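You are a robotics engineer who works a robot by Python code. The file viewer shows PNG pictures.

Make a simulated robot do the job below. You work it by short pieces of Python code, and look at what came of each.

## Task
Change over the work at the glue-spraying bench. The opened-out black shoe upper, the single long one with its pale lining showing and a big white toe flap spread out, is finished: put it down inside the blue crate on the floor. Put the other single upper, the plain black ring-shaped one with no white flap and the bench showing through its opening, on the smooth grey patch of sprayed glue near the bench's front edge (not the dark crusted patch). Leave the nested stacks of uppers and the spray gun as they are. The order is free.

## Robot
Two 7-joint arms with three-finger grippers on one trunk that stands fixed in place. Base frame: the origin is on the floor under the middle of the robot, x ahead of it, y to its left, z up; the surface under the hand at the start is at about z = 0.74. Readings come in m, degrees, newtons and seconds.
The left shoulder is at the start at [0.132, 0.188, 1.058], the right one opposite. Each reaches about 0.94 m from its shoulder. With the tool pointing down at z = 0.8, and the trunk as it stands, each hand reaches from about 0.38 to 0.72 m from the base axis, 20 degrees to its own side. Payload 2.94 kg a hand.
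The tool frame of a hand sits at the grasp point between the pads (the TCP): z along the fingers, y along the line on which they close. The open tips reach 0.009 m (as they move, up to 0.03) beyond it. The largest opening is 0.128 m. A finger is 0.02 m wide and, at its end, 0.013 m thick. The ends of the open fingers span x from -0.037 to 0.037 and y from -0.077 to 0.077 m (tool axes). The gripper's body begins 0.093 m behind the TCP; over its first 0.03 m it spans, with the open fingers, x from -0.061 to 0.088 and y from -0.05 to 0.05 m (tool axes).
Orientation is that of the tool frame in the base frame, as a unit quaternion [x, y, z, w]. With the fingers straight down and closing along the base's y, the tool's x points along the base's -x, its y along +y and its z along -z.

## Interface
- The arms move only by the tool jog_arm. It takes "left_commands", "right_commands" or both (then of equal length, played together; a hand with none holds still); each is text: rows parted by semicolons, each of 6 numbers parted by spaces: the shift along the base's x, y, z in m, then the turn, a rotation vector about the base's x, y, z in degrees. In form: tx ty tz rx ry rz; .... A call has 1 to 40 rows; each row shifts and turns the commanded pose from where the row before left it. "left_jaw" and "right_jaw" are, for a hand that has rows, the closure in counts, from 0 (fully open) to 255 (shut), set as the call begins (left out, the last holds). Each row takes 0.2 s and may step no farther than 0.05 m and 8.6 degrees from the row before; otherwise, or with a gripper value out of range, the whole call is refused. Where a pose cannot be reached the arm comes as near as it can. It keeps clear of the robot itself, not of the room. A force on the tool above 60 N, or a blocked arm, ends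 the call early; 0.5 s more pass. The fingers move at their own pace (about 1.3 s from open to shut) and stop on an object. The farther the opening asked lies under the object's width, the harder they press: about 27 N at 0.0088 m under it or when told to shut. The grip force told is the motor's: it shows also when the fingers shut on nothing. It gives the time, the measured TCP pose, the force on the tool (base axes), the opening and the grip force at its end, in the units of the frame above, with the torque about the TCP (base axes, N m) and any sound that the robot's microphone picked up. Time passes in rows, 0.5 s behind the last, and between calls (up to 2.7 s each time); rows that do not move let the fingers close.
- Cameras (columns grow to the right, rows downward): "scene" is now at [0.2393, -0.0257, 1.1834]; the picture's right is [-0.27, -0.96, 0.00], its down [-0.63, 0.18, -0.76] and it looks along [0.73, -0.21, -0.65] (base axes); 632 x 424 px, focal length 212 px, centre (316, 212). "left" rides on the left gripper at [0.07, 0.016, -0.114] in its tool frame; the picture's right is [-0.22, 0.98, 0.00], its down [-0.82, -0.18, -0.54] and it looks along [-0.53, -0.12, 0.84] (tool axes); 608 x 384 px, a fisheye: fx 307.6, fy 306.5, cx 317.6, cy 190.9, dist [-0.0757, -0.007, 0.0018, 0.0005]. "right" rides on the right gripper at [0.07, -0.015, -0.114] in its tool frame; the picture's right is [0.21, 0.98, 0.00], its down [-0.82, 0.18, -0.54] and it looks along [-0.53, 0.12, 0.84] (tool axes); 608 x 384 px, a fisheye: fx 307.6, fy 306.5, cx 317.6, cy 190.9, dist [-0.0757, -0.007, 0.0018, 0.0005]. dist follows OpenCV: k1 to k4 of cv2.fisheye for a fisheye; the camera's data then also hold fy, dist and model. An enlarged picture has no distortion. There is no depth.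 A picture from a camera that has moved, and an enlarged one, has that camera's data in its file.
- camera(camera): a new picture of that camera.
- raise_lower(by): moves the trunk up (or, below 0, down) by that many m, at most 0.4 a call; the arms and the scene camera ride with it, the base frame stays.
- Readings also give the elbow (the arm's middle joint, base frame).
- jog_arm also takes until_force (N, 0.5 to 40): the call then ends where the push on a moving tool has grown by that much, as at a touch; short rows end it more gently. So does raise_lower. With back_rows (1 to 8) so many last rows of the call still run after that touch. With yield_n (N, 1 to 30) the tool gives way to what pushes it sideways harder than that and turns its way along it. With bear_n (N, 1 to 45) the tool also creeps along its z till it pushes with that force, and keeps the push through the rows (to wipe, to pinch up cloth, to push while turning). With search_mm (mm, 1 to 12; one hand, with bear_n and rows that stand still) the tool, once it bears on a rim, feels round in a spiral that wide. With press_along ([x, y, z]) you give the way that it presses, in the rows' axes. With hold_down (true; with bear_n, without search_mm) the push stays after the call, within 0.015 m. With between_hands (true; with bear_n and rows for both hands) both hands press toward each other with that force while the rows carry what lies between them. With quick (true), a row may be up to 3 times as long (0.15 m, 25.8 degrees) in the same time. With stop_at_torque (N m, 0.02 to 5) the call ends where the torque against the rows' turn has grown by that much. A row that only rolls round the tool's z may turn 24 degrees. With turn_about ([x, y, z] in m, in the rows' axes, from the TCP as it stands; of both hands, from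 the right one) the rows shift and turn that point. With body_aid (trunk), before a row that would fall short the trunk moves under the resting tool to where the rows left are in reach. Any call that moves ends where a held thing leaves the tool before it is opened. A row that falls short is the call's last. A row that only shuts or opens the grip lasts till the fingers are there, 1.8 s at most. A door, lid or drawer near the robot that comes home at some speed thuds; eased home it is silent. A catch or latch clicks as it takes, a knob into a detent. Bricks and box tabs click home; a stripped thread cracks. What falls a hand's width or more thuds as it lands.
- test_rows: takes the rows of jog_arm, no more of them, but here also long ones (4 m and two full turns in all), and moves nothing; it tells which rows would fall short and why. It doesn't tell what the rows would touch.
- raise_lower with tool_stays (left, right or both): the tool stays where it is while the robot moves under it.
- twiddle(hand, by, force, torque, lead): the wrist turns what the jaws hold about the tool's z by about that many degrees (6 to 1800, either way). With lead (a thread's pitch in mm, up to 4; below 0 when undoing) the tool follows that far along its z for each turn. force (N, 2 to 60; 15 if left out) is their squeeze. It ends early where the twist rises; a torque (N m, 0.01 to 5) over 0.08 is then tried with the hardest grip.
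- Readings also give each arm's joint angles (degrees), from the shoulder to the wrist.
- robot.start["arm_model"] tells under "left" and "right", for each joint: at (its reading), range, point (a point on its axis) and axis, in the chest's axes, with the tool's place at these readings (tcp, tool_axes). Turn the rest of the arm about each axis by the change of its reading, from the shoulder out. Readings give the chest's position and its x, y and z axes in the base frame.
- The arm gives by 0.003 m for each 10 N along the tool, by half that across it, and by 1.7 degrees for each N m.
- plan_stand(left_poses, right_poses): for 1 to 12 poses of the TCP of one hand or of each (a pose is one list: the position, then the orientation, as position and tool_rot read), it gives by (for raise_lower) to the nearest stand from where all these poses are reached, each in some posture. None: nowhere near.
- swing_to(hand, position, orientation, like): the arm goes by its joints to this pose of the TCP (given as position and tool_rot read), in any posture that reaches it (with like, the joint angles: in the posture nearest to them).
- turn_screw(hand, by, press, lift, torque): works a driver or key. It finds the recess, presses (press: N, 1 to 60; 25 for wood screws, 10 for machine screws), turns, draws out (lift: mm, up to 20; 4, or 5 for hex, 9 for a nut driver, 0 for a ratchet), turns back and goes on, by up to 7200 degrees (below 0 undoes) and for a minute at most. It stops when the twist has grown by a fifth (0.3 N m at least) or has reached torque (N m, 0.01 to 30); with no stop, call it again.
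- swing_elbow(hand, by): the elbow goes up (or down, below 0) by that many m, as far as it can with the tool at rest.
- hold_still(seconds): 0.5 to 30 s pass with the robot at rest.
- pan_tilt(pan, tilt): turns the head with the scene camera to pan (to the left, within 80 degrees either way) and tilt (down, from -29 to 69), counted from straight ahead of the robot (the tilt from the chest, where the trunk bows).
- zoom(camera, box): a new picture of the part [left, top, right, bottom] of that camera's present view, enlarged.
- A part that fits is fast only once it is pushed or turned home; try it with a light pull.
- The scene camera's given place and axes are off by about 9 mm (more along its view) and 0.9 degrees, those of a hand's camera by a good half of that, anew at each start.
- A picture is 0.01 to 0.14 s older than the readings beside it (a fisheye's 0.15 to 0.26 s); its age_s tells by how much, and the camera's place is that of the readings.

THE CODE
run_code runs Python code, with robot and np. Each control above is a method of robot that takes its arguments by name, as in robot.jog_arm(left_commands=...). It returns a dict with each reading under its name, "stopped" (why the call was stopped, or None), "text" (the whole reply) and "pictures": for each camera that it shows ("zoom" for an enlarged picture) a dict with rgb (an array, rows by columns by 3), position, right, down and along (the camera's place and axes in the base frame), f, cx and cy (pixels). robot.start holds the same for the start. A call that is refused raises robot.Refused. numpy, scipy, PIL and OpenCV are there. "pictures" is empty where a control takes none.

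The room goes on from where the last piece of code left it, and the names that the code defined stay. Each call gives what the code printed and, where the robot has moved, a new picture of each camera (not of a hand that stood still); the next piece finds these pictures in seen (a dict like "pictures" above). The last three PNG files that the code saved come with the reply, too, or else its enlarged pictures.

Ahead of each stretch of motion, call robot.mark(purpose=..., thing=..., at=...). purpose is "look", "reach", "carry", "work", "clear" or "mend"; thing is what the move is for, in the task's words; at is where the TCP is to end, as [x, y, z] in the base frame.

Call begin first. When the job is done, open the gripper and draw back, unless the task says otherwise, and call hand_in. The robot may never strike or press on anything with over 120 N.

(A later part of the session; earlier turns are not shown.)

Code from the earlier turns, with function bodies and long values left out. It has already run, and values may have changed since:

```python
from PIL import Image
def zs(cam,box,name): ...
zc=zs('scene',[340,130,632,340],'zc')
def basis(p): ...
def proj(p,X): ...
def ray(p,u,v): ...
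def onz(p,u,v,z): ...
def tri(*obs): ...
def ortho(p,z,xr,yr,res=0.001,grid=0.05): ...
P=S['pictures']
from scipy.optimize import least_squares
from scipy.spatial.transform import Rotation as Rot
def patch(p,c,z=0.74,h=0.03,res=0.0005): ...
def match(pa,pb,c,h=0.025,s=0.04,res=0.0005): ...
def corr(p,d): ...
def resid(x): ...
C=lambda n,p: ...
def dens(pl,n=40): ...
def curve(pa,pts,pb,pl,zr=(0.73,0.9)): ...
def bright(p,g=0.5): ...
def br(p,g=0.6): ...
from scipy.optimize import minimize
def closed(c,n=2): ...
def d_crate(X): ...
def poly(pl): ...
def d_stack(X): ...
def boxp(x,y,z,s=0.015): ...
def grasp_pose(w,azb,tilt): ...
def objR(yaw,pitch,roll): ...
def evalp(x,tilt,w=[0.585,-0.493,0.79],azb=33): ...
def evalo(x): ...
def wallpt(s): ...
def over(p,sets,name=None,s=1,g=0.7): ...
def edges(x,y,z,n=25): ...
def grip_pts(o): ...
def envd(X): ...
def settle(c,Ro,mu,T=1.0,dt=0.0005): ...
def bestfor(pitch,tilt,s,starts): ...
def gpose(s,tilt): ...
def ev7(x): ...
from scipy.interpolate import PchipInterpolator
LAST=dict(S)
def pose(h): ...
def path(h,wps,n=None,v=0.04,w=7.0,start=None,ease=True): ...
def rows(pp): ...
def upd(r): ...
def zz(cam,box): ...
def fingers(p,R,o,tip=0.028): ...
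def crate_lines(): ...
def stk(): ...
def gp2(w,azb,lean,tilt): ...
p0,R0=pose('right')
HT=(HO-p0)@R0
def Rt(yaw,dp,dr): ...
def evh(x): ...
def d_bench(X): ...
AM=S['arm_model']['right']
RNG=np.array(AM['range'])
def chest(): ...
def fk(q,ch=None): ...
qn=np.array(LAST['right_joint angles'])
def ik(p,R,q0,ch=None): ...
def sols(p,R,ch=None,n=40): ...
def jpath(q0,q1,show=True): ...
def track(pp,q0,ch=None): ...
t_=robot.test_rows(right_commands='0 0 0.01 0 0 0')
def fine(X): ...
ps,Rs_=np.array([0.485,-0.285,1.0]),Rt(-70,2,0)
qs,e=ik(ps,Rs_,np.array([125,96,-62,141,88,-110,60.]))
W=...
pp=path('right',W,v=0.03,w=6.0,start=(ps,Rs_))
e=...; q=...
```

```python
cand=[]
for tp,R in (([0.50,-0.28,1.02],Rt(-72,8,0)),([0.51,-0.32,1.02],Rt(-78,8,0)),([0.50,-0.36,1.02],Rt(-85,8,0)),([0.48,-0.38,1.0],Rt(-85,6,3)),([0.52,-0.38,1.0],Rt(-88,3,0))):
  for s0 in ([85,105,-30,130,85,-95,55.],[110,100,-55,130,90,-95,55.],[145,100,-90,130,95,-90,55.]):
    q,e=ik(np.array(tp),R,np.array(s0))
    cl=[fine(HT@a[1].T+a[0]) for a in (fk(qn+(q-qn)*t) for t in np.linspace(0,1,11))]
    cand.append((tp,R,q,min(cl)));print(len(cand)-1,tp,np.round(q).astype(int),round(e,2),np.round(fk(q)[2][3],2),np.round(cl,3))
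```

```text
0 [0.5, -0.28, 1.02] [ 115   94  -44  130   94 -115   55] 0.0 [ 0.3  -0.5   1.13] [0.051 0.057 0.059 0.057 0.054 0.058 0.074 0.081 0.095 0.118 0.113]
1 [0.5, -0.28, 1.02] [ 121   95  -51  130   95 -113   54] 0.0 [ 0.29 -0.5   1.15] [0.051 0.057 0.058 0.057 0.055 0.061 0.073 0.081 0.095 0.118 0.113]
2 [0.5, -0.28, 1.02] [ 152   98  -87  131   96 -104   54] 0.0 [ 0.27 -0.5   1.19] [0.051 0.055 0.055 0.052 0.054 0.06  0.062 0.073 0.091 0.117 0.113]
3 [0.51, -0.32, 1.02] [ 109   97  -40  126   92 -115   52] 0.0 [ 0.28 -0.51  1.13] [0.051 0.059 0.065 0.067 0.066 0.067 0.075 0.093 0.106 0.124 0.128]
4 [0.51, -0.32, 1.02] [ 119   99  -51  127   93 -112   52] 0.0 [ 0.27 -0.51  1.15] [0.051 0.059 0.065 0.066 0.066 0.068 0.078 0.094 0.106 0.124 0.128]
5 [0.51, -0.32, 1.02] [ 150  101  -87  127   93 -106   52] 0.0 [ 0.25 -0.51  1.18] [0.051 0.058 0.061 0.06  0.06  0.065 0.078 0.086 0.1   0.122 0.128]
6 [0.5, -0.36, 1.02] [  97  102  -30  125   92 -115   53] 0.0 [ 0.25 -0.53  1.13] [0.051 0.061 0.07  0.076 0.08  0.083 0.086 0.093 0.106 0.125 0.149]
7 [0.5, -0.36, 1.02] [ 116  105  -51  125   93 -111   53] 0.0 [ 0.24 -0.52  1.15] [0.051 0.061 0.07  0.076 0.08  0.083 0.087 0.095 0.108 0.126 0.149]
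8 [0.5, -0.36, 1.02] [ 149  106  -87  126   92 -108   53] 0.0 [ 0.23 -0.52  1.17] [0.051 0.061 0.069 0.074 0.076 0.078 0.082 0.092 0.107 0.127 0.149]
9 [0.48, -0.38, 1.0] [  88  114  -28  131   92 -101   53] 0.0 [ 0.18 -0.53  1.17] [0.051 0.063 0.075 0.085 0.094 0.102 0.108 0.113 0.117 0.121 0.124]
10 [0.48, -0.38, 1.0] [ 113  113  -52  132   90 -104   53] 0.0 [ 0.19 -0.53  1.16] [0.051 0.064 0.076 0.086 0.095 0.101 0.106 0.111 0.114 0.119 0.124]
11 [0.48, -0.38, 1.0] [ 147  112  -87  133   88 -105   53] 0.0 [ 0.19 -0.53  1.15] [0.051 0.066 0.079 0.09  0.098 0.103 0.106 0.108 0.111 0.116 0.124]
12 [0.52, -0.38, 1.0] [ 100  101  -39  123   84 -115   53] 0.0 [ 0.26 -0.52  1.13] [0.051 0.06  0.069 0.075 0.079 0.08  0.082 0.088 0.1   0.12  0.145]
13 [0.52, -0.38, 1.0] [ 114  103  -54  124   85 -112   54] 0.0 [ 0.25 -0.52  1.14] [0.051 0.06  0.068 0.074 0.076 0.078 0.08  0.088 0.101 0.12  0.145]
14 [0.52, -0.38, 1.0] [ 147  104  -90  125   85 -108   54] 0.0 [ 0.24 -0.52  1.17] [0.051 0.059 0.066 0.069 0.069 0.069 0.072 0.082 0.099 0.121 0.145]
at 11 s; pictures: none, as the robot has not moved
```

```python
robot.mark(purpose='carry',thing='opened-out black shoe upper with the white toe flap',at=[0.472,-0.07,0.66])
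for i in (4,5,7,10,9):
    tp,R,q,_=cand[i]
    try:
        r=upd(robot.swing_to(hand='right',position=tp,orientation=Rot.from_matrix(R).as_quat().tolist(),like=q.tolist()));print('took',i);break
    except robot.Refused as ex: print(i,ex)
```

```text
4 it found no way there; nothing moved
5 it found no way there; nothing moved
7 it found no way there; nothing moved
10 it found no way there; nothing moved
clock: 15.4
left_position: [0.4217, 0.3294, 0.982]
left_tool_rot: [-0.001, 1.0, -0.001, 0.0]
left_contact_force: [-1.2, 0.0, -0.3]
left_moment: [-0.01, 0.0, -0.02]
left_opening: 0.128
left_gripper_force: 0.0
left_joint angles: [113.2, 117.7, -55.1, 128.3, -63.2, 96.8, -136.8]
left_elbow: [0.1604, 0.5345, 1.1657]
right_position: [0.4792, -0.3796, 0.9994]
right_tool_rot: [0.052, 0.97, -0.191, 0.144]
right_contact_force: [-0.2, 0.9, -0.6]
right_moment: [0.03, -0.03, -0.01]
right_opening: 0.0001
right_gripper_force: 19.5
right_joint angles: [82.8, 114.4, -23.0, 130.7, 92.2, -101.5, 53.2]
right_elbow: [0.1863, -0.5327, 1.1726]
trunk travel left (down, up): [-0.253, 0.294]
chest position: [0.0827, 0.0012, 1.0533]
chest axes: [[0.8001, 0.0, -0.5999], [0.0, 1.0, 0.0001], [0.5999, 0.0, 0.8001]]
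head pan, tilt: [-15.8, 40.6]
took 9
at 15 s; pictures: scene, right
```

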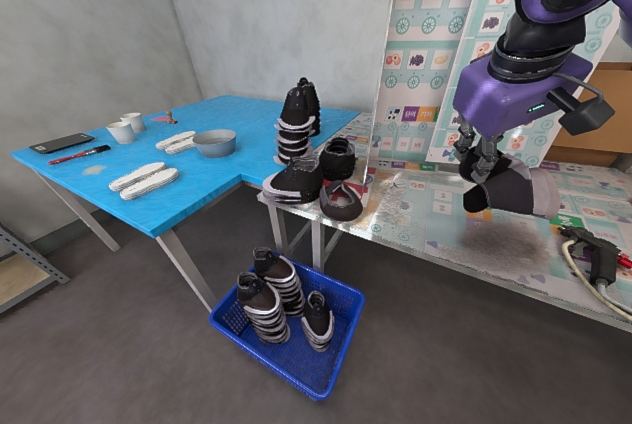

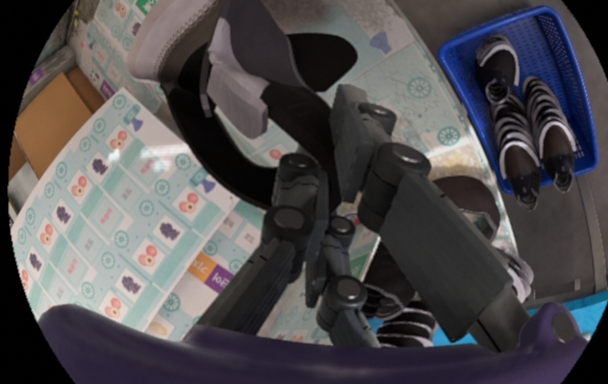

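```python
patchpic=zz('scene',[400,170,610,320]);cr5=zz('right',[430,0,600,220]);ring5=zz('scene',[295,150,400,232])
Image.fromarray(ortho(C('scene',patchpic),0.737,(0.25,0.7),(-0.85,-0.35),0.0007)).save('a.png')
over(cr5,[],'b',1.5,.6)
W=[([0.47,-0.27,1.015],Rt(-65,9,3)),([0.452,-0.15,1.02],Rt(-32,13,4)),([0.44,-0.07,0.995],Rt(15,20,6)),([0.462,-0.066,0.85],Rt(43,29,8)),([0.472,-0.07,0.66],Rt(48,35,8))]
pp=path('right',W,v=0.033,w=6.0);print(len(pp[0]),robot.test_rows(right_commands=rows(pp))['text'],min(fine(HT@R.T+p) for p,R in zip(pp[0],pp[1].as_matrix())))
q=np.array(LAST['right_joint angles'])
for p,R in list(zip(pp[0],pp[1].as_matrix()))[::3]:
    q,e=ik(p,R,q);print(np.round(p,3),np.round(q).astype(int),round(e,2),np.round(fk(q)[2][3],2),round(fine(HT@R.T+p),3))
```

```text
33 right hand would fall short: row 28, 29, 30, 31, 32 (row 28: joint 2 at its end (1 is at the shoulder); short by 0.011 m and 1.0 degrees; another posture of the arm reaches the last pose; with body_aid the robot looks for a place from which the rows are in reach) 0.04380230186822531
[ 0.479 -0.38   0.999] [  83  115  -23  131   92 -101   53] 0.0 [ 0.18 -0.53  1.17] 0.124
[ 0.474 -0.312  1.01 ] [  93  102  -22  135   95 -111   53] 0.0 [ 0.25 -0.53  1.13] 0.141
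[ 0.466 -0.237  1.017] [ 103   90  -24  138   99 -115   52] 0.0 [ 0.31 -0.5   1.11] 0.092
[ 0.456 -0.176  1.02 ] [ 108   81  -24  140  102 -114   47] 0.0 [ 0.36 -0.47  1.09] 0.054
[ 0.45  -0.134  1.019] [ 108   76  -23  139  104 -111   36] 0.0 [ 0.38 -0.45  1.08] 0.053
[ 0.444 -0.098  1.014] [ 107   70  -23  137  105 -109   24] 0.0 [ 0.4  -0.43  1.06] 0.045
[ 0.441 -0.075  1.002] [ 104   66  -22  135  106 -107   10] 0.0 [ 0.42 -0.42  1.04] 0.058
[ 0.444 -0.068  0.97 ] [  98   63  -22  131  106 -107   -8] 0.0 [ 0.42 -0.41  1.  ] 0.086
[ 0.459 -0.066  0.874] [  88   60  -29  126   98 -105  -30] 0.0 [ 0.4  -0.41  0.95] 0.097
[ 0.467 -0.066  0.786] [  82   57  -36  122   90 -102  -42] 0.0 [ 0.39 -0.41  0.91] 0.127
[ 0.471 -0.069  0.697] [ 77  54 -43 115  81 -98 -50] 0.0 [ 0.37 -0.4   0.87] 0.164
at 15 s; pictures: scene, a.png, b.png
```

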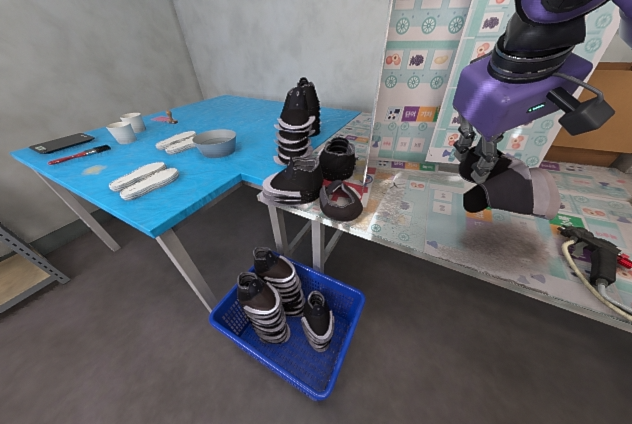

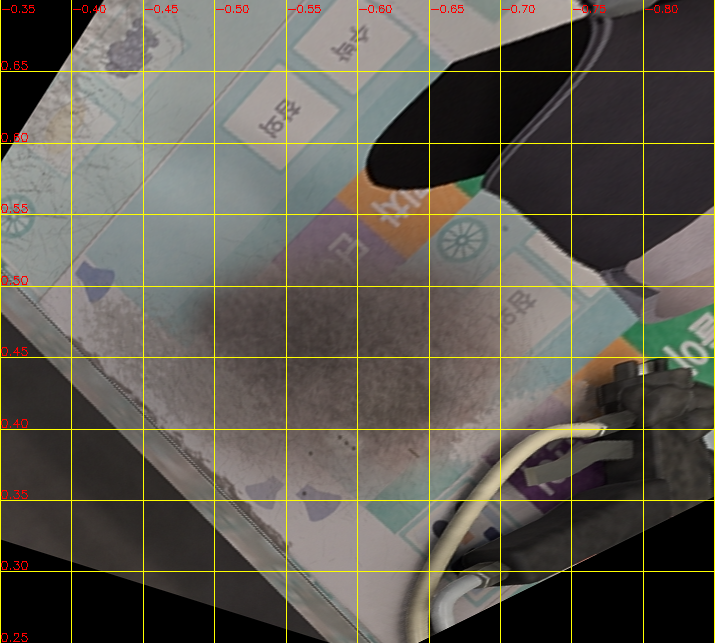

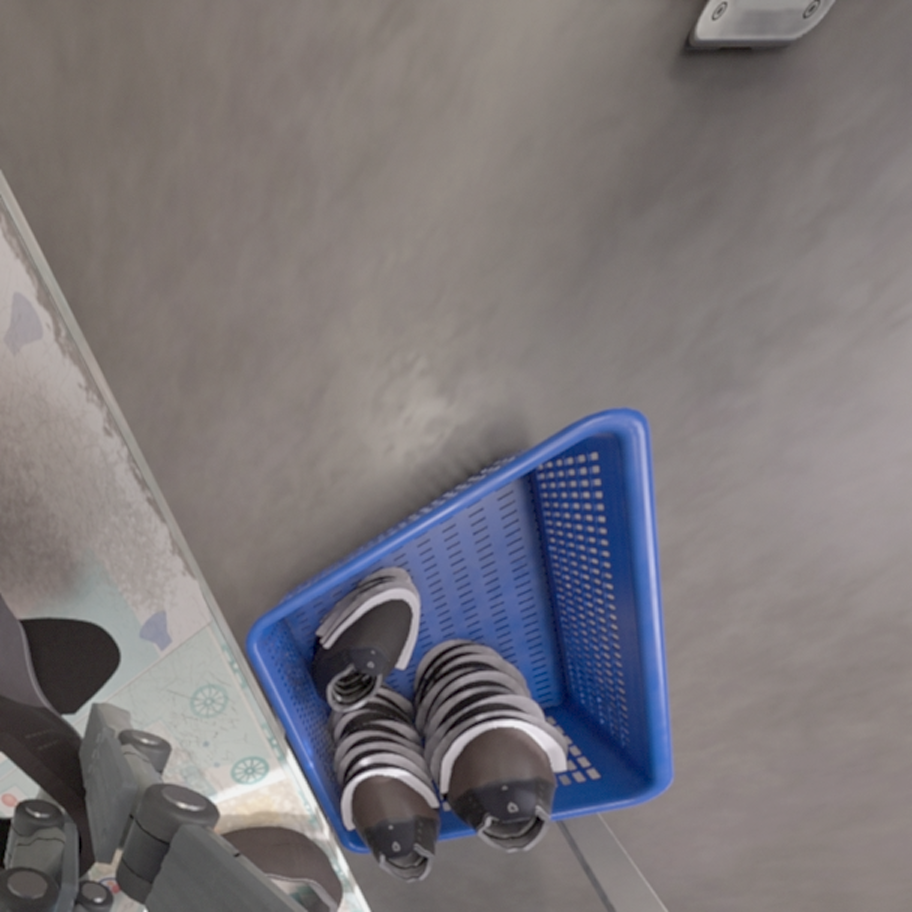

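```python
tail=[([0.44,-0.07,0.995],Rt(15,22,6)),([0.462,-0.066,0.85],Rt(43,29,8)),([0.472,-0.07,0.66],Rt(48,35,8))]
V={'a':[([0.478,-0.29,1.0],Rt(-78,16,3)),([0.452,-0.15,1.03],Rt(-32,19,4))],
'b':[([0.478,-0.31,0.985],Rt(-85,12,3)),([0.452,-0.15,1.02],Rt(-32,17,4))],
'c':[([0.478,-0.26,1.0],Rt(-80,22,3)),([0.44,-0.14,1.03],Rt(-36,22,4))],
'd':[([0.46,-0.27,0.99],Rt(-80,18,3)),([0.44,-0.14,1.02],Rt(-36,20,4))],
'e':[([0.478,-0.33,0.96],Rt(-85,10,3)),([0.452,-0.15,1.02],Rt(-32,17,4))]}
for n,W in V.items():
    pp=path('right',W+tail,v=0.033,w=6.0);print(n,len(pp[0]),robot.test_rows(right_commands=rows(pp))['text'],round(min(fine(HT@R.T+p) for p,R in zip(pp[0],pp[1].as_matrix())),3))
p,R=pose('right');q=np.array(LAST['right_joint angles'])
for q2 in (112,109,106,103,100,97):
    def r_(x):
        a=fk(x);return np.r_[(a[0]-p)*100,Rot.from_matrix(a[1]@R.T).as_rotvec()*30,x[1]-q2]
    s=least_squares(r_,q);q=s.x;print(np.round(q),np.round(fk(q)[2][3],3),round(np.linalg.norm(s.fun),2))
```

```text
a 34 right hand would fall short: row 29, 30, 31, 32, 33 (row 29: joint 2 at its end (1 is at the shoulder); short by 0.01 m and 1.0 degrees; another posture of the arm reaches the last pose; with body_aid the robot looks for a place from which the rows are in reach) 0.037
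b 35 right hand would fall short: row 30, 31, 32, 33, 34 (row 30: joint 2 at its end (1 is at the shoulder); short by 0.01 m and 1.0 degrees; another posture of the arm reaches the last pose; with body_aid the robot looks for a place from which the rows are in reach) 0.033
c 35 right hand would fall short: row 30, 31, 32, 33, 34 (row 30: joint 2 at its end (1 is at the shoulder); short by 0.007 m and 0.0 degrees; another posture of the arm reaches the last pose; with body_aid the robot looks for a place from which the rows are in reach) 0.03
d 35 right hand would fall short: row 30, 31, 32, 33, 34 (row 30: joint 2 at its end (1 is at the shoulder); short by 0.009 m and 0.0 degrees; another posture of the arm reaches the last pose; with body_aid the robot looks for a place from which the rows are in reach) 0.027
e 34 right hand would fall short: row 29, 30, 31, 32, 33 (row 29: joint 2 at its end (1 is at the shoulder); short by 0.009 m and 1.0 degrees; another posture of the arm reaches the last pose; with body_aid the robot looks for a place from which the rows are in reach) 0.035
[ 150.  112.  -90.  133.   87. -106.   53.] [ 0.196 -0.534  1.152] 0.06
[ -30.  109.   90.  126.   87. -106.   53.] [ 0.194 -0.532  1.151] 0.1
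[-101.  106.  156.  128.   85. -102.   53.] [ 0.185 -0.53   1.174] 0.0
[-111.  103.  165.  129.   86.  -98.   54.] [ 0.179 -0.526  1.192] 0.0
[-116.  100.  168.  129.   88.  -95.   54.] [ 0.173 -0.521  1.209] 0.0
[-119.   97.  169.  129.   89.  -92.   54.] [ 0.168 -0.515  1.226] 0.0
at 15 s; pictures: scene
```

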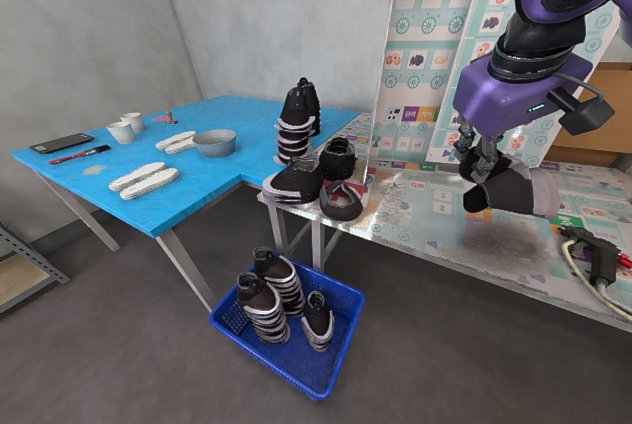

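```python
def jac(q,ch=None):
    p,R,J,A=fk(q,ch);return np.vstack([np.cross(A,p-J).T,A.T])
def trace(p,R,q0,ch=None,step=4,every=4):
    for sg in (1,-1):
        q=q0.copy();n0=None;print(' dir',sg)
        for i in range(120):
            n=np.linalg.svd(jac(q,ch))[2][-1]
            n=n*sg*np.sign(n[0]) if n0 is None else n*np.sign(n@n0);n0=n;q=q+step*n
            for _ in range(3):
                a=fk(q,ch);q=q+np.degrees(np.linalg.pinv(jac(q,ch))@np.r_[p-a[0],Rot.from_matrix(R@a[1].T).as_rotvec()])
            lim=((q<RNG[:,0])|(q>RNG[:,1])).any()
            if i%every==0 or lim:print('   ',np.round(q).astype(int),np.round(fk(q,ch)[2][3],3))
            if lim:break
qn=np.array(LAST['right_joint angles']);trace(*pose('right'),qn,every=2)
```

```text
dir 1
    [  86  114  -26  131   92 -101   53] [ 0.185 -0.529  1.171]
    [  91  114  -31  131   92 -102   53] [ 0.187 -0.53   1.167]
    [  97  113  -37  132   91 -103   53] [ 0.188 -0.531  1.164]
    [ 103  113  -42  132   91 -103   53] [ 0.19  -0.532  1.162]
    [ 108  113  -48  132   90 -104   53] [ 0.191 -0.533  1.16 ]
    [ 114  113  -54  132   90 -104   53] [ 0.191 -0.533  1.158]
    [ 120  112  -59  133   89 -104   53] [ 0.192 -0.533  1.157]
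    [ 125  112  -65  133   89 -105   53] [ 0.193 -0.534  1.156]
    [ 131  112  -71  133   89 -105   53] [ 0.193 -0.534  1.155]
    [ 136  112  -76  133   88 -105   53] [ 0.194 -0.534  1.154]
    [ 142  112  -82  133   88 -105   53] [ 0.194 -0.534  1.153]
    [ 148  112  -88  133   87 -106   53] [ 0.195 -0.535  1.152]
    [ 153  112  -94  133   87 -106   53] [ 0.195 -0.535  1.151]
    [ 159  112  -99  133   86 -106   53] [ 0.196 -0.535  1.15 ]
    [ 164  112 -105  133   86 -106   53] [ 0.196 -0.535  1.149]
    [ 170  112 -111  133   85 -106   53] [ 0.196 -0.535  1.148]
    [ 173  112 -114  133   85 -107   53] [ 0.197 -0.535  1.147]
 dir -1
    [  80  116  -21  131   93 -100   53] [ 0.182 -0.527  1.177]
    [ 74 117 -16 130  94 -98  53] [ 0.177 -0.523  1.187]
    [ 69 120 -13 130  95 -95  53] [ 0.17  -0.517  1.203]
    [ 65 125 -11 130  97 -90  52] [ 0.16  -0.506  1.224]
    [ 61 129 -11 130  99 -85  51] [ 0.151 -0.492  1.248]
    [ 59 134 -11 129 101 -80  51] [ 0.143 -0.475  1.271]
    [ 57 139 -12 129 103 -75  49] [ 0.136 -0.455  1.293]
    [ 54 144 -13 129 106 -69  48] [ 0.131 -0.434  1.314]
    [ 52 149 -14 129 109 -64  46] [ 0.128 -0.411  1.332]
at 15 s; pictures: none, as the robot has not moved
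```

```python
cand=[]
for tp,R,s0 in (([0.455,-0.15,1.025],Rt(-35,14,4),[120,85,-40,139,105,-100,38.]),([0.465,-0.22,1.02],Rt(-55,12,4),[120,95,-42,137,101,-105,50.]),([0.48,-0.28,1.015],Rt(-68,10,3),[120,98,-48,134,96,-108,52.])):
    q,e=ik(np.array(tp),R,np.array(s0))
    cl=[fine(HT@a[1].T+a[0]) for a in (fk(qn+(q-qn)*t) for t in np.linspace(0,1,11))]
    print(tp,np.round(q).astype(int),round(e,2),np.round(cl,3))
    if min(cl)>0.04 and e<0.1:cand.append((tp,R,q))
for tp,R,q in cand:
    try:
        r=upd(robot.swing_to(hand='right',position=tp,orientation=Rot.from_matrix(R).as_quat().tolist(),like=q.tolist()));print('took',tp);break
    except robot.Refused as ex: print(tp,ex)
pp=path('right',tail,v=0.033,w=6.0);print(len(pp[0]),robot.test_rows(right_commands=rows(pp))['text'],round(min(fine(HT@R.T+p) for p,R in zip(pp[0],pp[1].as_matrix())),3))
```

```text
[0.455, -0.15, 1.025] [ 121   86  -40  139  105 -102   41] 0.0 [0.125 0.126 0.117 0.112 0.108 0.092 0.077 0.063 0.055 0.052 0.067]
[0.465, -0.22, 1.02] [ 119   95  -43  139  102 -105   50] 0.0 [0.125 0.129 0.125 0.121 0.119 0.118 0.119 0.109 0.101 0.093 0.086]
[0.48, -0.28, 1.015] [ 119  102  -48  135   97 -106   52] 0.0 [0.125 0.127 0.129 0.127 0.125 0.125 0.125 0.127 0.129 0.123 0.116]
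[0.455, -0.15, 1.025] it found no way there; nothing moved
[0.465, -0.22, 1.02] it found no way there; nothing moved
[0.48, -0.28, 1.015] it found no way there; nothing moved
32 right hand would fall short: row 27, 28, 29, 30, 31 (row 27: joint 2 at its end (1 is at the shoulder); short by 0.008 m and 0.0 degrees; another posture of the arm reaches the last pose; with body_aid the robot looks for a place from which the rows are in reach) 0.022
at 15 s; pictures: scene
```

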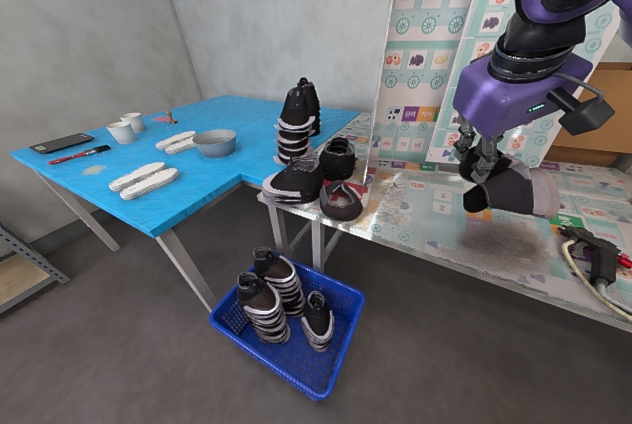

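```python
r=upd(robot.swing_elbow(hand='right',by=-0.02))
W=[([0.47,-0.27,1.015],Rt(-65,9,3)),([0.452,-0.15,1.025],Rt(-32,13,4))]
pp=path('right',W+tail,v=0.033,w=6.0);print(len(pp[0]),robot.test_rows(right_commands=rows(pp))['text'],round(min(fine(HT@R.T+p) for p,R in zip(pp[0],pp[1].as_matrix())),3))
```

```text
clock: 15.9
left_position: [0.4217, 0.3294, 0.9819]
left_tool_rot: [-0.001, 1.0, -0.001, 0.0]
left_contact_force: [-0.5, 0.2, -0.1]
left_moment: [0.02, 0.01, 0.03]
left_opening: 0.128
left_gripper_force: 0.1
left_joint angles: [113.2, 117.7, -55.1, 128.3, -63.2, 96.8, -136.8]
left_elbow: [0.1604, 0.5345, 1.1657]
right_position: [0.4793, -0.3796, 0.9992]
right_tool_rot: [0.052, 0.97, -0.191, 0.144]
right_contact_force: [-0.1, 0.0, -1.2]
right_moment: [0.02, -0.01, -0.02]
right_opening: 0.0001
right_gripper_force: 19.4
right_joint angles: [82.8, 114.4, -22.9, 130.7, 92.2, -101.5, 53.2]
right_elbow: [0.1863, -0.5327, 1.1726]
trunk travel left (down, up): [-0.253, 0.294]
chest position: [0.0827, 0.0013, 1.0533]
chest axes: [[0.8001, 0.0, -0.5999], [0.0, 1.0, 0.0], [0.5999, 0.0, 0.8001]]
head pan, tilt: [-15.8, 40.6]
33 right hand would fall short: row 28, 29, 30, 31, 32 (row 28: joint 2 at its end (1 is at the shoulder); short by 0.011 m and 1.0 degrees; another posture of the arm reaches the last pose; with body_aid the robot looks for a place from which the rows are in reach) 0.046
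at 16 s; pictures: scene
```

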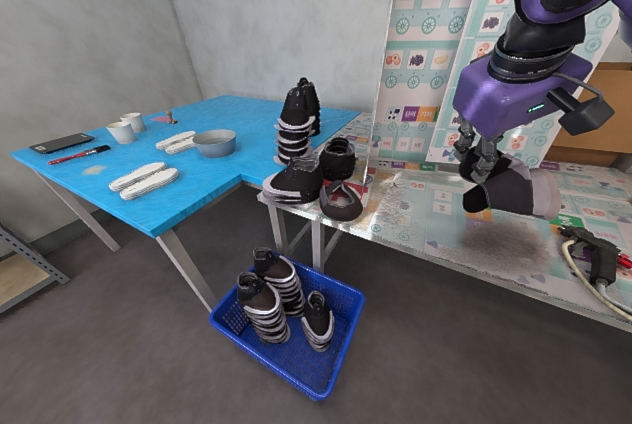

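```python
cand=[]
for tp,R in (([0.46,-0.07,1.02],Rt(10,22,6)),([0.47,-0.12,1.05],Rt(-30,22,6)),([0.48,-0.18,1.06],Rt(-50,24,6)),([0.48,-0.22,1.05],Rt(-62,25,6)),([0.49,-0.26,1.05],Rt(-70,23,6))):
  for s0 in ([105,90,-30,130,108,-92,40.],[125,92,-50,130,108,-88,45.]):
    q,e=ik(np.array(tp),R,np.array(s0))
    cl=[fine(HT@a[1].T+a[0]) for a in (fk(qn+(q-qn)*t) for t in np.linspace(0,1,11))]
    print(len(cand),tp,np.round(q).astype(int),round(e,2),np.round(cl,3));cand.append((tp,R,q))
```

```text
0 [0.46, -0.07, 1.02] [ 112   71  -32  128  111 -101    2] 0.0 [0.126 0.118 0.102 0.078 0.051 0.021 0.008 0.005 0.01  0.032 0.05 ]
1 [0.46, -0.07, 1.02] [122  79 -47 128 114 -91  -2] 0.0 [0.126 0.116 0.1   0.077 0.049 0.017 0.008 0.004 0.01  0.032 0.05 ]
2 [0.47, -0.12, 1.05] [ 118   79  -34  129  109 -105   37] 0.0 [0.126 0.124 0.113 0.107 0.097 0.079 0.059 0.046 0.049 0.048 0.055]
3 [0.47, -0.12, 1.05] [130  85 -50 130 111 -97  34] 0.0 [0.126 0.122 0.111 0.104 0.095 0.077 0.055 0.044 0.046 0.047 0.055]
4 [0.48, -0.18, 1.06] [ 116   87  -33  127  110 -107   47] 0.0 [0.126 0.128 0.121 0.116 0.114 0.111 0.104 0.094 0.08  0.076 0.074]
5 [0.48, -0.18, 1.06] [ 129   92  -50  127  112 -100   45] 0.0 [0.126 0.126 0.118 0.113 0.109 0.107 0.103 0.091 0.078 0.075 0.074]
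6 [0.48, -0.22, 1.05] [ 111   94  -31  127  109 -105   53] 0.0 [0.126 0.127 0.123 0.119 0.116 0.113 0.111 0.11  0.111 0.103 0.095]
7 [0.48, -0.22, 1.05] [ 127   99  -51  128  111 -100   51] 0.0 [0.126 0.126 0.121 0.116 0.112 0.108 0.106 0.106 0.108 0.102 0.095]
8 [0.49, -0.26, 1.05] [ 108   99  -31  126  106 -106   53] 0.0 [0.126 0.127 0.128 0.125 0.124 0.123 0.121 0.12  0.121 0.122 0.122]
9 [0.49, -0.26, 1.05] [ 125  102  -51  127  107 -101   52] 0.0 [0.126 0.125 0.126 0.122 0.12  0.118 0.117 0.116 0.118 0.12  0.122]
at 16 s; pictures: none, as the robot has not moved
```

```python
cand=[]
for tp,R,s0 in (([0.46,-0.12,1.05],Rt(-35,23,6),[132,88,-52,131,112,-95,36.]),([0.475,-0.18,1.06],Rt(-50,25,6),[135,95,-58,129,113,-95,45.]),([0.48,-0.22,1.05],Rt(-62,27,6),[135,99,-60,128,112,-96,50.])):
    q,e=ik(np.array(tp),R,np.array(s0))
    cl=[fine(HT@a[1].T+a[0]) for a in (fk(qn+(q-qn)*t) for t in np.linspace(0,1,11))]
    print(tp,np.round(q).astype(int),round(e,2),np.round(cl,3))
    if min(cl)>0.04 and e<0.1:cand.append((tp,R,q))
for tp,R,q in cand:
    try:
        r=upd(robot.swing_to(hand='right',position=tp,orientation=Rot.from_matrix(R).as_quat().tolist(),like=q.tolist()));print('took',tp);break
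    except robot.Refused as ex: print(tp,ex)
tail=[([0.445,-0.07,1.0],Rt(15,26,6)),([0.462,-0.066,0.85],Rt(43,31,8)),([0.472,-0.07,0.62],Rt(48,35,8))]
pp=path('right',tail,v=0.033,w=6.0);print(len(pp[0]),robot.test_rows(right_commands=rows(pp))['text'],round(min(fine(HT@R.T+p) for p,R in zip(pp[0],pp[1].as_matrix())),3))
```

```text
[0.46, -0.12, 1.05] [133  86 -53 131 113 -96  40] 0.0 [0.126 0.122 0.11  0.103 0.097 0.083 0.062 0.051 0.047 0.044 0.054]
[0.475, -0.18, 1.06] [136  95 -58 128 113 -97  44] 0.0 [0.126 0.125 0.116 0.11  0.106 0.103 0.103 0.089 0.078 0.077 0.076]
[0.48, -0.22, 1.05] [135 100 -60 128 112 -97  49] 0.0 [0.126 0.124 0.118 0.112 0.107 0.102 0.1   0.099 0.101 0.098 0.093]
[0.46, -0.12, 1.05] it found no way there; nothing moved
[0.475, -0.18, 1.06] it found no way there; nothing moved
[0.48, -0.22, 1.05] it found no way there; nothing moved
34 right hand would fall short: row 28, 29, 30, 31, 32, 33 (row 28: joint 2 at its end (1 is at the shoulder); short by 0.029 m and 1.0 degrees; another posture of the arm reaches the last pose; with body_aid the robot looks for a place from which the rows are in reach) 0.014
at 16 s; pictures: scene
```

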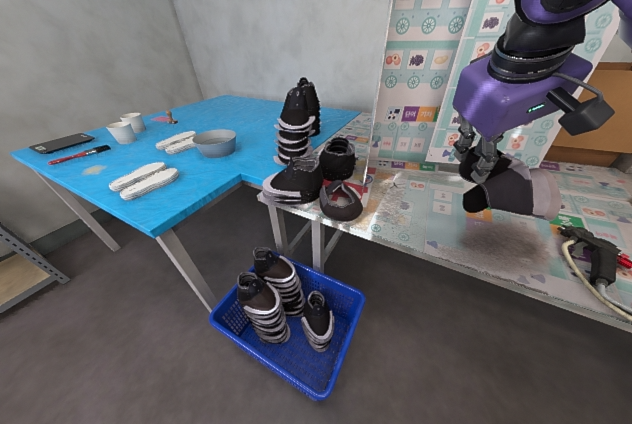

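```python
AX=np.array(AM['axis']);AX/=np.linalg.norm(AX,axis=1)[:,None];PT=np.array(AM['point']);AT=np.array(AM['at'])
def fkb(Q):
    cp,cR=chest();n=len(Q);R=np.tile(np.eye(3),(n,1,1));t=np.zeros((n,3))
    Ra=Rot.from_rotvec((AX[None]*np.radians(Q-AT)[:,:,None]).reshape(-1,3)).as_matrix().reshape(n,7,3,3)
    for i in range(7):
        t=t+np.einsum('nij,nj->ni',R,PT[i]-Ra[:,i]@PT[i]);R=R@Ra[:,i]
    return (R@np.array(AM['tcp'])+t)@cR.T+cp,cR@R@np.array(AM['tool_axes']).T
Rend=Rt(48,33,8);up_t=Rend[2];ts=np.linspace(0.1,1,10)
def cost(q,q1max):
    Pp,Rr=fkb(qn+(q-qn)*ts[:,None]);cl=min(fine(HT[::2]@R.T+p) for p,R in zip(Pp,Rr))
    tl=np.degrees(np.arccos(np.clip(Rr[-1][2]@up_t,-1,1)))
    pen=max(0,q[0]-q1max)+max(0,q[1]-92)+max(0,abs(q[5])-110)+max(0,q[3]-140)+max(0,tl-18)
    return np.linalg.norm(Pp[-1]-[0.46,-0.07,0.85])+0.03*Rot.from_matrix(Rr[-1]@Rend.T).magnitude()+20*max(0,0.045-cl)+0.03*pen,cl,tl,Pp[-1],Rr[-1]
found=[]
for q1max in (83,92):
  for s0 in ([80,85,-15,135,100,-108,50],[80,60,-10,133,100,-105,-35],[80,80,-10,138,110,-100,80],[80,90,0,130,100,-105,0]):
    x0=np.array(s0,float)
    for j in range(3):
        r=minimize(lambda q:cost(q,q1max)[0],x0,method='Nelder-Mead',options=dict(maxfev=700,adaptive=True,initial_simplex=np.vstack([x0,x0+np.eye(7)*8])));x0=r.x
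    c=cost(x0,q1max);found.append(x0);print(len(found)-1,np.round(x0).astype(int),round(c[0],3),round(c[1],3),round(c[2]),np.round(c[3],3),np.round(c[4][:,2],2),'toe',np.round(HT[27]@c[4].T,2))
```

```text
0 [  83   83  -11  140   95 -110   45] 0.224 0.045 15 [ 0.464 -0.209  0.954] [ 0.3  -0.   -0.95] toe [ 0.17 -0.19 -0.16]
1 [ 83  64 -29 130  94 -97 -40] 0.907 0.0 13 [ 0.46 -0.07  0.85] [-0.06  0.3  -0.95] toe [ 0.18  0.18 -0.17]
2 [ 78  76 -31 130 101 -77 -33] 0.914 0.0 18 [ 0.46 -0.07  0.85] [-0.07  0.5  -0.86] toe [ 0.2   0.16 -0.16]
3 [ 83  92   2 139 118 -97  -4] 0.232 0.045 18 [ 0.407 -0.17   1.024] [ 0.24  0.28 -0.93] toe [ 0.26  0.03 -0.15]
4 [  92   83  -23  140   93 -109   53] 0.212 0.045 17 [ 0.473 -0.196  0.947] [ 0.31 -0.05 -0.95] toe [ 0.16 -0.21 -0.15]
5 [  92   61  -39  122  101 -104  -40] 0.9 0.0 0 [ 0.46 -0.07  0.85] [-0.23  0.16 -0.96] toe [ 0.13  0.16 -0.22]
6 [  92   86  -10  140  113 -103   56] 0.233 0.045 3 [ 0.416 -0.166  0.999] [ 0.21  0.18 -0.96] toe [ 0.15 -0.16 -0.21]
7 [  92   80   -2  139  116 -109    2] 0.226 0.045 18 [ 0.41  -0.161  1.024] [ 0.22  0.23 -0.95] toe [ 0.26  0.03 -0.15]
at 16 s; pictures: none, as the robot has not moved
```

```python
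for i in (6,4,0):
    q=found[i];tp,R,_,_=fk(q)
    try:
        r=upd(robot.swing_to(hand='right',position=tp.tolist(),orientation=Rot.from_matrix(R).as_quat().tolist(),like=q.tolist()));print('took',i);break
    except robot.Refused as ex: print(i,ex)
tail=[([0.435,-0.075,0.98],Rt(5,30,6)),([0.462,-0.066,0.85],Rt(43,32,8)),([0.472,-0.07,0.62],Rt(48,35,8))]
pp=path('right',tail,v=0.033,w=6.0);print(len(pp[0]),robot.test_rows(right_commands=rows(pp))['text'],round(min(fine(HT@R.T+p) for p,R in zip(pp[0],pp[1].as_matrix())),3))
```

```text
6 it found no way there; nothing moved
4 it found no way there; nothing moved
clock: 17.6
left_position: [0.4217, 0.3296, 0.9822]
left_tool_rot: [-0.001, 1.0, -0.001, 0.0]
left_contact_force: [-0.4, -0.1, -0.3]
left_moment: [-0.02, -0.01, 0.01]
left_opening: 0.128
left_gripper_force: 0.0
left_joint angles: [113.1, 117.7, -55.2, 128.3, -63.3, 96.7, -136.9]
left_elbow: [0.1592, 0.5366, 1.165]
right_position: [0.4631, -0.2096, 0.9552]
right_tool_rot: [-0.248, 0.957, -0.039, 0.146]
right_contact_force: [0.1, -0.2, -0.4]
right_moment: [0.03, 0.06, -0.02]
right_opening: 0.0001
right_gripper_force: 15.5
right_joint angles: [85.1, 86.3, -14.4, 140.1, 96.3, -106.2, 45.3]
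right_elbow: [0.3107, -0.5109, 1.0548]
trunk travel left (down, up): [-0.253, 0.294]
chest position: [0.082, 0.0004, 1.054]
chest axes: [[0.8006, 0.0001, -0.5992], [-0.0001, 1.0, 0.0001], [0.5992, 0.0, 0.8006]]
head pan, tilt: [-15.8, 40.6]
took 0
27 right hand would fall short: row 3, 4, 5, 6 (row 3: the arm would meet the robot's body; short by 0.009 m and 2.0 degrees; another posture of the arm reaches the last pose; with body_aid the robot looks for a place from which the rows are in reach) 0.0
at 18 s; pictures: scene, right
```

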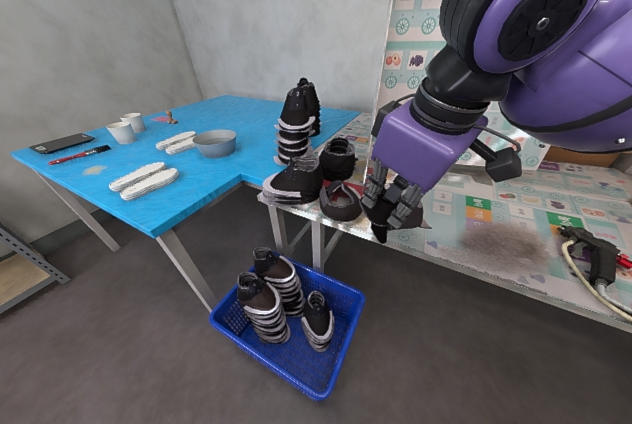

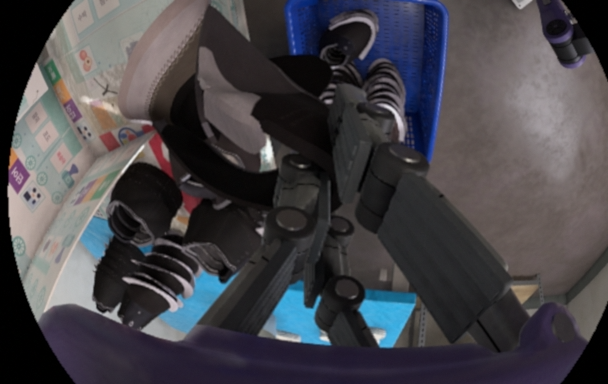

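```python
p,R=pose('right');print(np.round(Rot.from_matrix(R@R0.T).as_euler('ZXY',degrees=True)-[93,0,0],1))
gh=zz('right',[100,0,400,270]);over(C('right',gh),[(HT@R.T+p,(255,255,0))],'a',1.3,.55)
end=[([0.462,-0.066,0.82],Rt(43,32,8)),([0.472,-0.07,0.62],Rt(48,35,8))]
V={'a':[([0.445,-0.15,0.99],Rt(-30,30,6)),([0.445,-0.09,0.97],Rt(10,32,6))],
'b':[([0.46,-0.17,1.02],Rt(-30,22,6)),([0.46,-0.10,1.01],Rt(15,25,6))],
'c':[([0.41,-0.15,0.955],Rt(-40,32,6)),([0.40,-0.10,0.92],Rt(0,36,6))],
'd':[([0.42,-0.17,0.97],Rt(-30,26,6)),([0.40,-0.12,0.95],Rt(5,30,6))],
'e':[([0.44,-0.14,0.94],Rt(-50,28,6)),([0.42,-0.08,0.88],Rt(-15,36,6))],
'f':[([0.415,-0.19,0.97],Rt(-35,26,6)),([0.385,-0.15,0.94],Rt(0,32,6))]}
for n,W in V.items():
    pp=path('right',W+end,v=0.033,w=6.0);print(n,len(pp[0]),robot.test_rows(right_commands=rows(pp))['text'][:150],np.round([fine(HT@R.T+p) for p,R in zip(pp[0],pp[1].as_matrix())][:18:2],3))
```

```text
[-48.4  18.5  -3.5]
a 26 right hand would fall short: row 6, 7, 8, 9, 10 (row 6: the arm would meet the robot's body; short by 0.003 m and 2.0 degrees; another posture of the  [0.045 0.012 0.    0.    0.    0.031 0.06  0.081 0.094]
b 27 right hand would fall short: row 3, 4, 7, 8, 9, 10 (row 3: the arm would meet the robot's body; short by 0.016 m and 4.0 degrees; another posture of t [0.045 0.038 0.028 0.025 0.02  0.03  0.053 0.065 0.083]
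c 27 every row is in reach [0.045 0.009 0.008 0.027 0.034 0.073 0.097 0.105 0.103]
d 26 every row is in reach [0.045 0.013 0.    0.    0.004 0.039 0.073 0.091 0.098]
e 29 every row is in reach [0.045 0.006 0.    0.015 0.049 0.097 0.111 0.112 0.108]
f 26 every row is in reach [0.045 0.017 0.007 0.012 0.02  0.047 0.076 0.092 0.098]
at 19 s; pictures: scene, a.png
```

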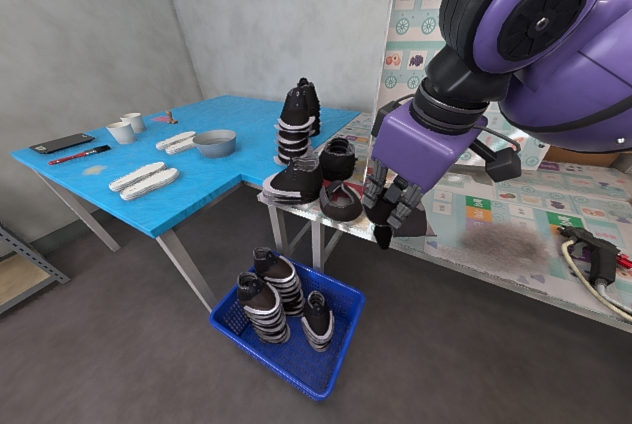

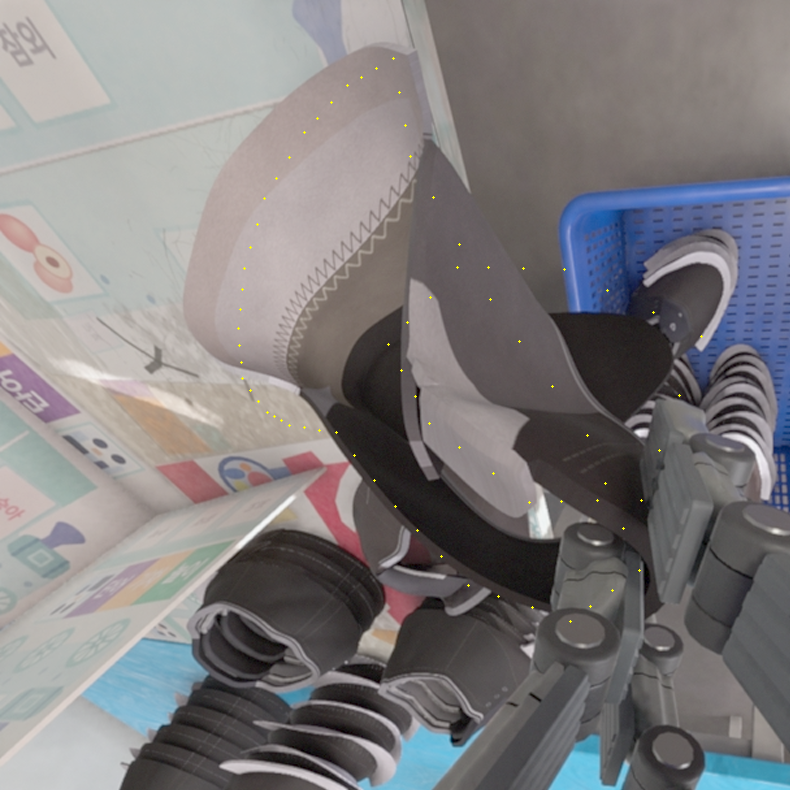

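```python
end=[([0.472,-0.07,0.60],Rt(52,36,8))]
V={'a':[([0.405,-0.15,0.95],Rt(-50,24,0)),([0.39,-0.085,0.88],Rt(-30,32,4)),([0.43,-0.07,0.75],Rt(15,35,7))],
'b':[([0.41,-0.16,0.955],Rt(-48,26,0)),([0.39,-0.10,0.90],Rt(-25,34,4)),([0.43,-0.07,0.75],Rt(20,35,7))],
'c':[([0.42,-0.15,0.945],Rt(-55,27,0)),([0.40,-0.08,0.87],Rt(-35,36,4)),([0.43,-0.07,0.74],Rt(10,36,7))],
'd':[([0.41,-0.165,0.955],Rt(-50,28,4)),([0.385,-0.11,0.90],Rt(-30,38,8)),([0.43,-0.07,0.75],Rt(15,37,8))]}
PPS={}
for n,W in V.items():
    pp=PPS[n]=path('right',W+end,v=0.033,w=6.0);print(n,len(pp[0]),robot.test_rows(right_commands=rows(pp))['text'][:170],np.round([fine(HT@R.T+p) for p,R in zip(pp[0],pp[1].as_matrix())][:24:2],3))
```

```text
a 24 right hand would fall short: row 3, 4, 5, 6, 7, 8 (row 3: joint 4, 6 at its end (1 is at the shoulder); short by 0.022 m and 2.0 degrees; another posture of the arm reach [0.045 0.028 0.019 0.04  0.08  0.119 0.153 0.163 0.172 0.181 0.194 0.211]
b 23 right hand would fall short: row 5, 6 (row 5: joint 4, 6 at its end (1 is at the shoulder); short by 0.013 m and 3.0 degrees; another posture of the arm reaches the last  [0.045 0.025 0.013 0.041 0.072 0.118 0.149 0.161 0.174 0.185 0.2   0.216]
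c 24 right hand would fall short: row 3, 6 (row 3: the arm would meet the robot's body; short by 0.006 m and 1.0 degrees; another posture of the arm reaches the last pose; wit [0.045 0.03  0.    0.06  0.103 0.135 0.166 0.172 0.182 0.19  0.199 0.212]
d 24 right hand would fall short: row 3, 5, 6 (row 3: joint 4, 6 at its end (1 is at the shoulder); short by 0.006 m and 1.0 degrees; another posture of the arm reaches the la [0.045 0.029 0.001 0.055 0.092 0.125 0.162 0.169 0.177 0.184 0.195 0.211]
at 19 s; pictures: scene
```

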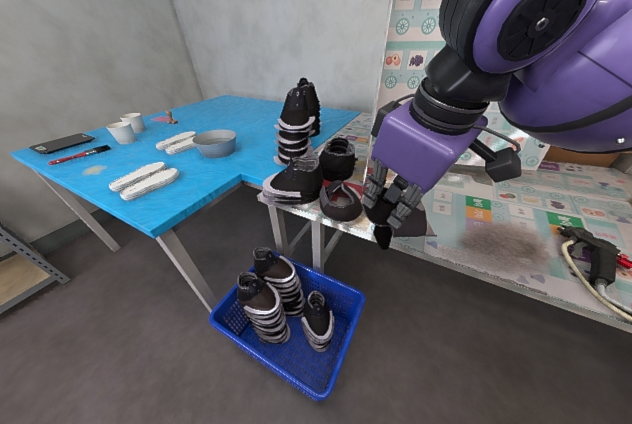

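```python
qn=np.array(LAST['right_joint angles']);RNG[0,1]=85.5
def fine2(X):
    s=(0.86-(X[:,0]-X[:,1]))*0.707;h=np.abs(X[:,2]-0.72)-0.02
    d1=np.hypot(np.maximum(s,0),np.maximum(h,0))+np.minimum(0,np.maximum(s,h))
    r=np.hypot(X[:,0]-np.clip(X[:,0],0.712,0.76),X[:,1]+0.247)-0.068;h=np.abs(X[:,2]-0.77)-0.03
    d2=np.hypot(np.maximum(r,0),np.maximum(h,0))+np.minimum(0,np.maximum(r,h))
    d3=np.linalg.norm(np.maximum(0,np.maximum(np.array((.75,-.2,.74))-X,X-np.array((.95,.02,.89)))),axis=1)
    return min(d1.min(),d2.min(),d3.min())
pe,Re=np.array([0.472,-0.07,0.60]),Rt(52,37,8)
qe,e=ik(pe,Re,np.array([68,42,-40,105,72,-100,-55.]));print(np.round(qe),e,fk(qe)[2][3])
tt=np.linspace(0,1,25)
def qpath(x): return PchipInterpolator([0,0.25,0.55,1],np.vstack([qn,x[:7],x[7:],qe]))(tt)
lo=RNG[:,0]+4;hi=RNG[:,1]-[1,4,4,2.5,4,4,4]
def cost2(x,show=False):
    Q=qpath(x);Pp,Rr=fkb(Q);cl=np.array([fine2(HT[::2]@R.T+p) for p,R in zip(Pp[1:18],Rr[1:18])])
    tl=np.degrees(np.arccos(np.clip(Rr[:,2]@up_t,-1,1)));Ro=Rot.from_matrix(Rr)
    L=(np.diff(Pp,axis=0)**2).sum()*24+0.05*((Ro[1:]*Ro[:-1].inv()).magnitude()**2).sum()*24
    if show:print(np.round(cl,3),np.round(tl));print(np.round(Pp[::2],3));print(np.round(Q[::3]))
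    return L+30*np.maximum(0,0.045-cl).sum()+0.1*(np.maximum(0,x-np.tile(hi,2)).sum()+np.maximum(0,np.tile(lo,2)-x).sum())+0.02*np.maximum(0,tl-20).sum()
x0=np.r_[[84,82,-8,140,108,-103,20],[82,70,-15,138,108,-102,-10.]]
for j in range(4):
    r=minimize(cost2,x0,method='Nelder-Mead',options=dict(maxfev=1500,adaptive=True,initial_simplex=np.vstack([x0,x0-np.eye(14)*6])));x0=r.x
print(cost2(x0,True))
Pp,Rr=fkb(qpath(x0));pp=path('right',list(zip(Pp[2::2],Rr[2::2])),v=0.03,w=5.5)
print(len(pp[0]),robot.test_rows(right_commands=rows(pp))['text'])
```

```text
[  69.   45.  -43.  104.   68. -100.  -63.] 2.1529654955282303e-05 [ 0.3466176  -0.3671355   0.81006361]
[0.05  0.046 0.045 0.045 0.045 0.046 0.045 0.045 0.054 0.064 0.08  0.094
 0.105 0.113 0.119 0.125 0.135] [15. 12. 10.  8.  6.  5.  5.  4.  3.  3.  2.  2.  2.  2.  2.  2.  2.  2.
  2.  2.  2.  3.  3.  4.  4.]
[[ 0.463 -0.208  0.954]
 [ 0.42  -0.191  0.978]
 [ 0.39  -0.18   0.989]
 [ 0.378 -0.173  0.988]
 [ 0.385 -0.162  0.967]
 [ 0.401 -0.147  0.922]
 [ 0.414 -0.133  0.867]
 [ 0.424 -0.121  0.825]
 [ 0.434 -0.111  0.785]
 [ 0.445 -0.1    0.741]
 [ 0.455 -0.09   0.694]
 [ 0.464 -0.08   0.647]
 [ 0.472 -0.07   0.6  ]]
[[  85.   86.  -14.  140.   96. -106.   45.]
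 [  85.   84.   -3.  141.  114. -108.   39.]
 [  84.   81.    1.  141.  120. -108.   31.]
 [  80.   77.   -6.  140.  114. -105.   17.]
 [  75.   72.  -18.  137.  102. -102.    0.]
 [  73.   66.  -26.  132.   93. -101.  -16.]
 [  71.   60.  -33.  125.   84. -100.  -31.]
 [  69.   53.  -39.  116.   76. -100.  -47.]
 [  69.   45.  -43.  104.   68. -100.  -63.]]
0.44459676897264333
25 every row is in reach
at 19 s; pictures: scene
```

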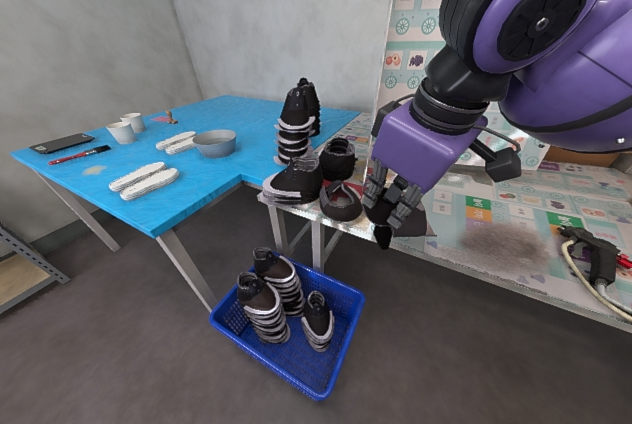

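```python
robot.mark(purpose='carry',thing='opened-out black shoe upper with the white toe flap',at=pe.tolist())
r=upd(robot.jog_arm(right_commands=rows(pp)))
```

```text
clock: 24.7
left_position: [0.4216, 0.3296, 0.9822]
left_tool_rot: [-0.001, 1.0, -0.001, 0.0]
left_contact_force: [0.4, 0.3, 0.1]
left_moment: [0.01, 0.0, 0.0]
left_opening: 0.128
left_gripper_force: 0.0
left_joint angles: [113.1, 117.7, -55.1, 128.3, -63.2, 96.7, -136.9]
left_elbow: [0.1592, 0.5366, 1.165]
right_position: [0.4719, -0.0704, 0.5995]
right_tool_rot: [0.876, -0.459, -0.147, 0.027]
right_contact_force: [0.0, 0.4, -0.3]
right_moment: [-0.04, 0.04, -0.04]
right_opening: 0.0001
right_gripper_force: 9.6
right_joint angles: [73.4, 49.0, -50.5, 104.5, 72.7, -94.0, -60.7]
right_elbow: [0.3635, -0.3777, 0.8363]
right joints allow a turn about the tool's z of: [240.0, -110.0]
trunk travel left (down, up): [-0.253, 0.294]
chest position: [0.0822, -0.0005, 1.0548]
chest axes: [[0.8003, 0.0, -0.5996], [0.0, 1.0, 0.0], [0.5996, 0.0, 0.8003]]
head pan, tilt: [-15.8, 40.6]
at 25 s; pictures: scene, right
```

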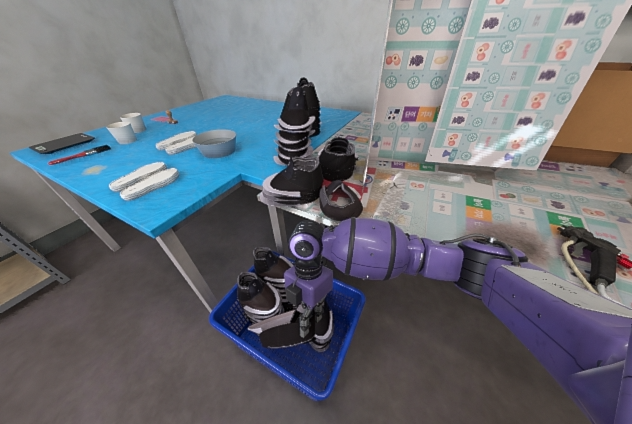

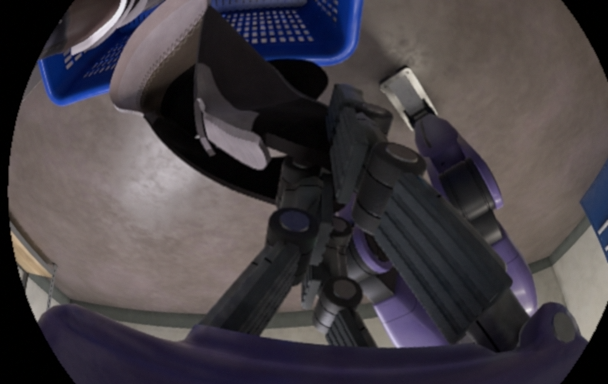

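```python
p,R=pose('right')
ga=zz('right',[100,0,400,270]);over(C('right',ga),[(HT@R.T+p,(255,255,0))],'a',1.3,.5)
g2=zz('scene',[230,265,370,370]);over(C('scene',g2),[(HT@R.T+p,(255,255,0))],'b',1.5,.5)
gl=zz('left',[70,40,290,220]);over(C('left',gl),[(HT@R.T+p,(255,255,0))],'c',1.5,.5);
trace(p,R,np.array(LAST['right_joint angles']),every=2)
```

```text
dir 1
    [ 75  50 -53 104  74 -92 -60] [ 0.369 -0.382  0.847]
    [ 78  52 -58 105  77 -88 -59] [ 0.38  -0.386  0.866]
    [ 82  54 -63 105  79 -84 -58] [ 0.39  -0.389  0.884]
    [ 86  55 -69 105  81 -81 -58] [ 0.4   -0.389  0.902]
 dir -1
    [ 72  48 -48 104  71 -96 -62] [ 0.358 -0.376  0.829]
    [  69   45  -43  104   68 -100  -63] [ 0.347 -0.368  0.811]
    [  66   42  -39  104   65 -103  -65] [ 0.336 -0.358  0.794]
    [  64   39  -35  104   62 -107  -67] [ 0.324 -0.347  0.777]
    [  62   36  -30  104   58 -111  -69] [ 0.313 -0.333  0.762]
    [  60   32  -27  104   54 -114  -71] [ 0.302 -0.319  0.749]
    [  59   30  -25  104   52 -116  -73] [ 0.297 -0.311  0.742]
at 26 s; pictures: a.png, b.png, c.png
```

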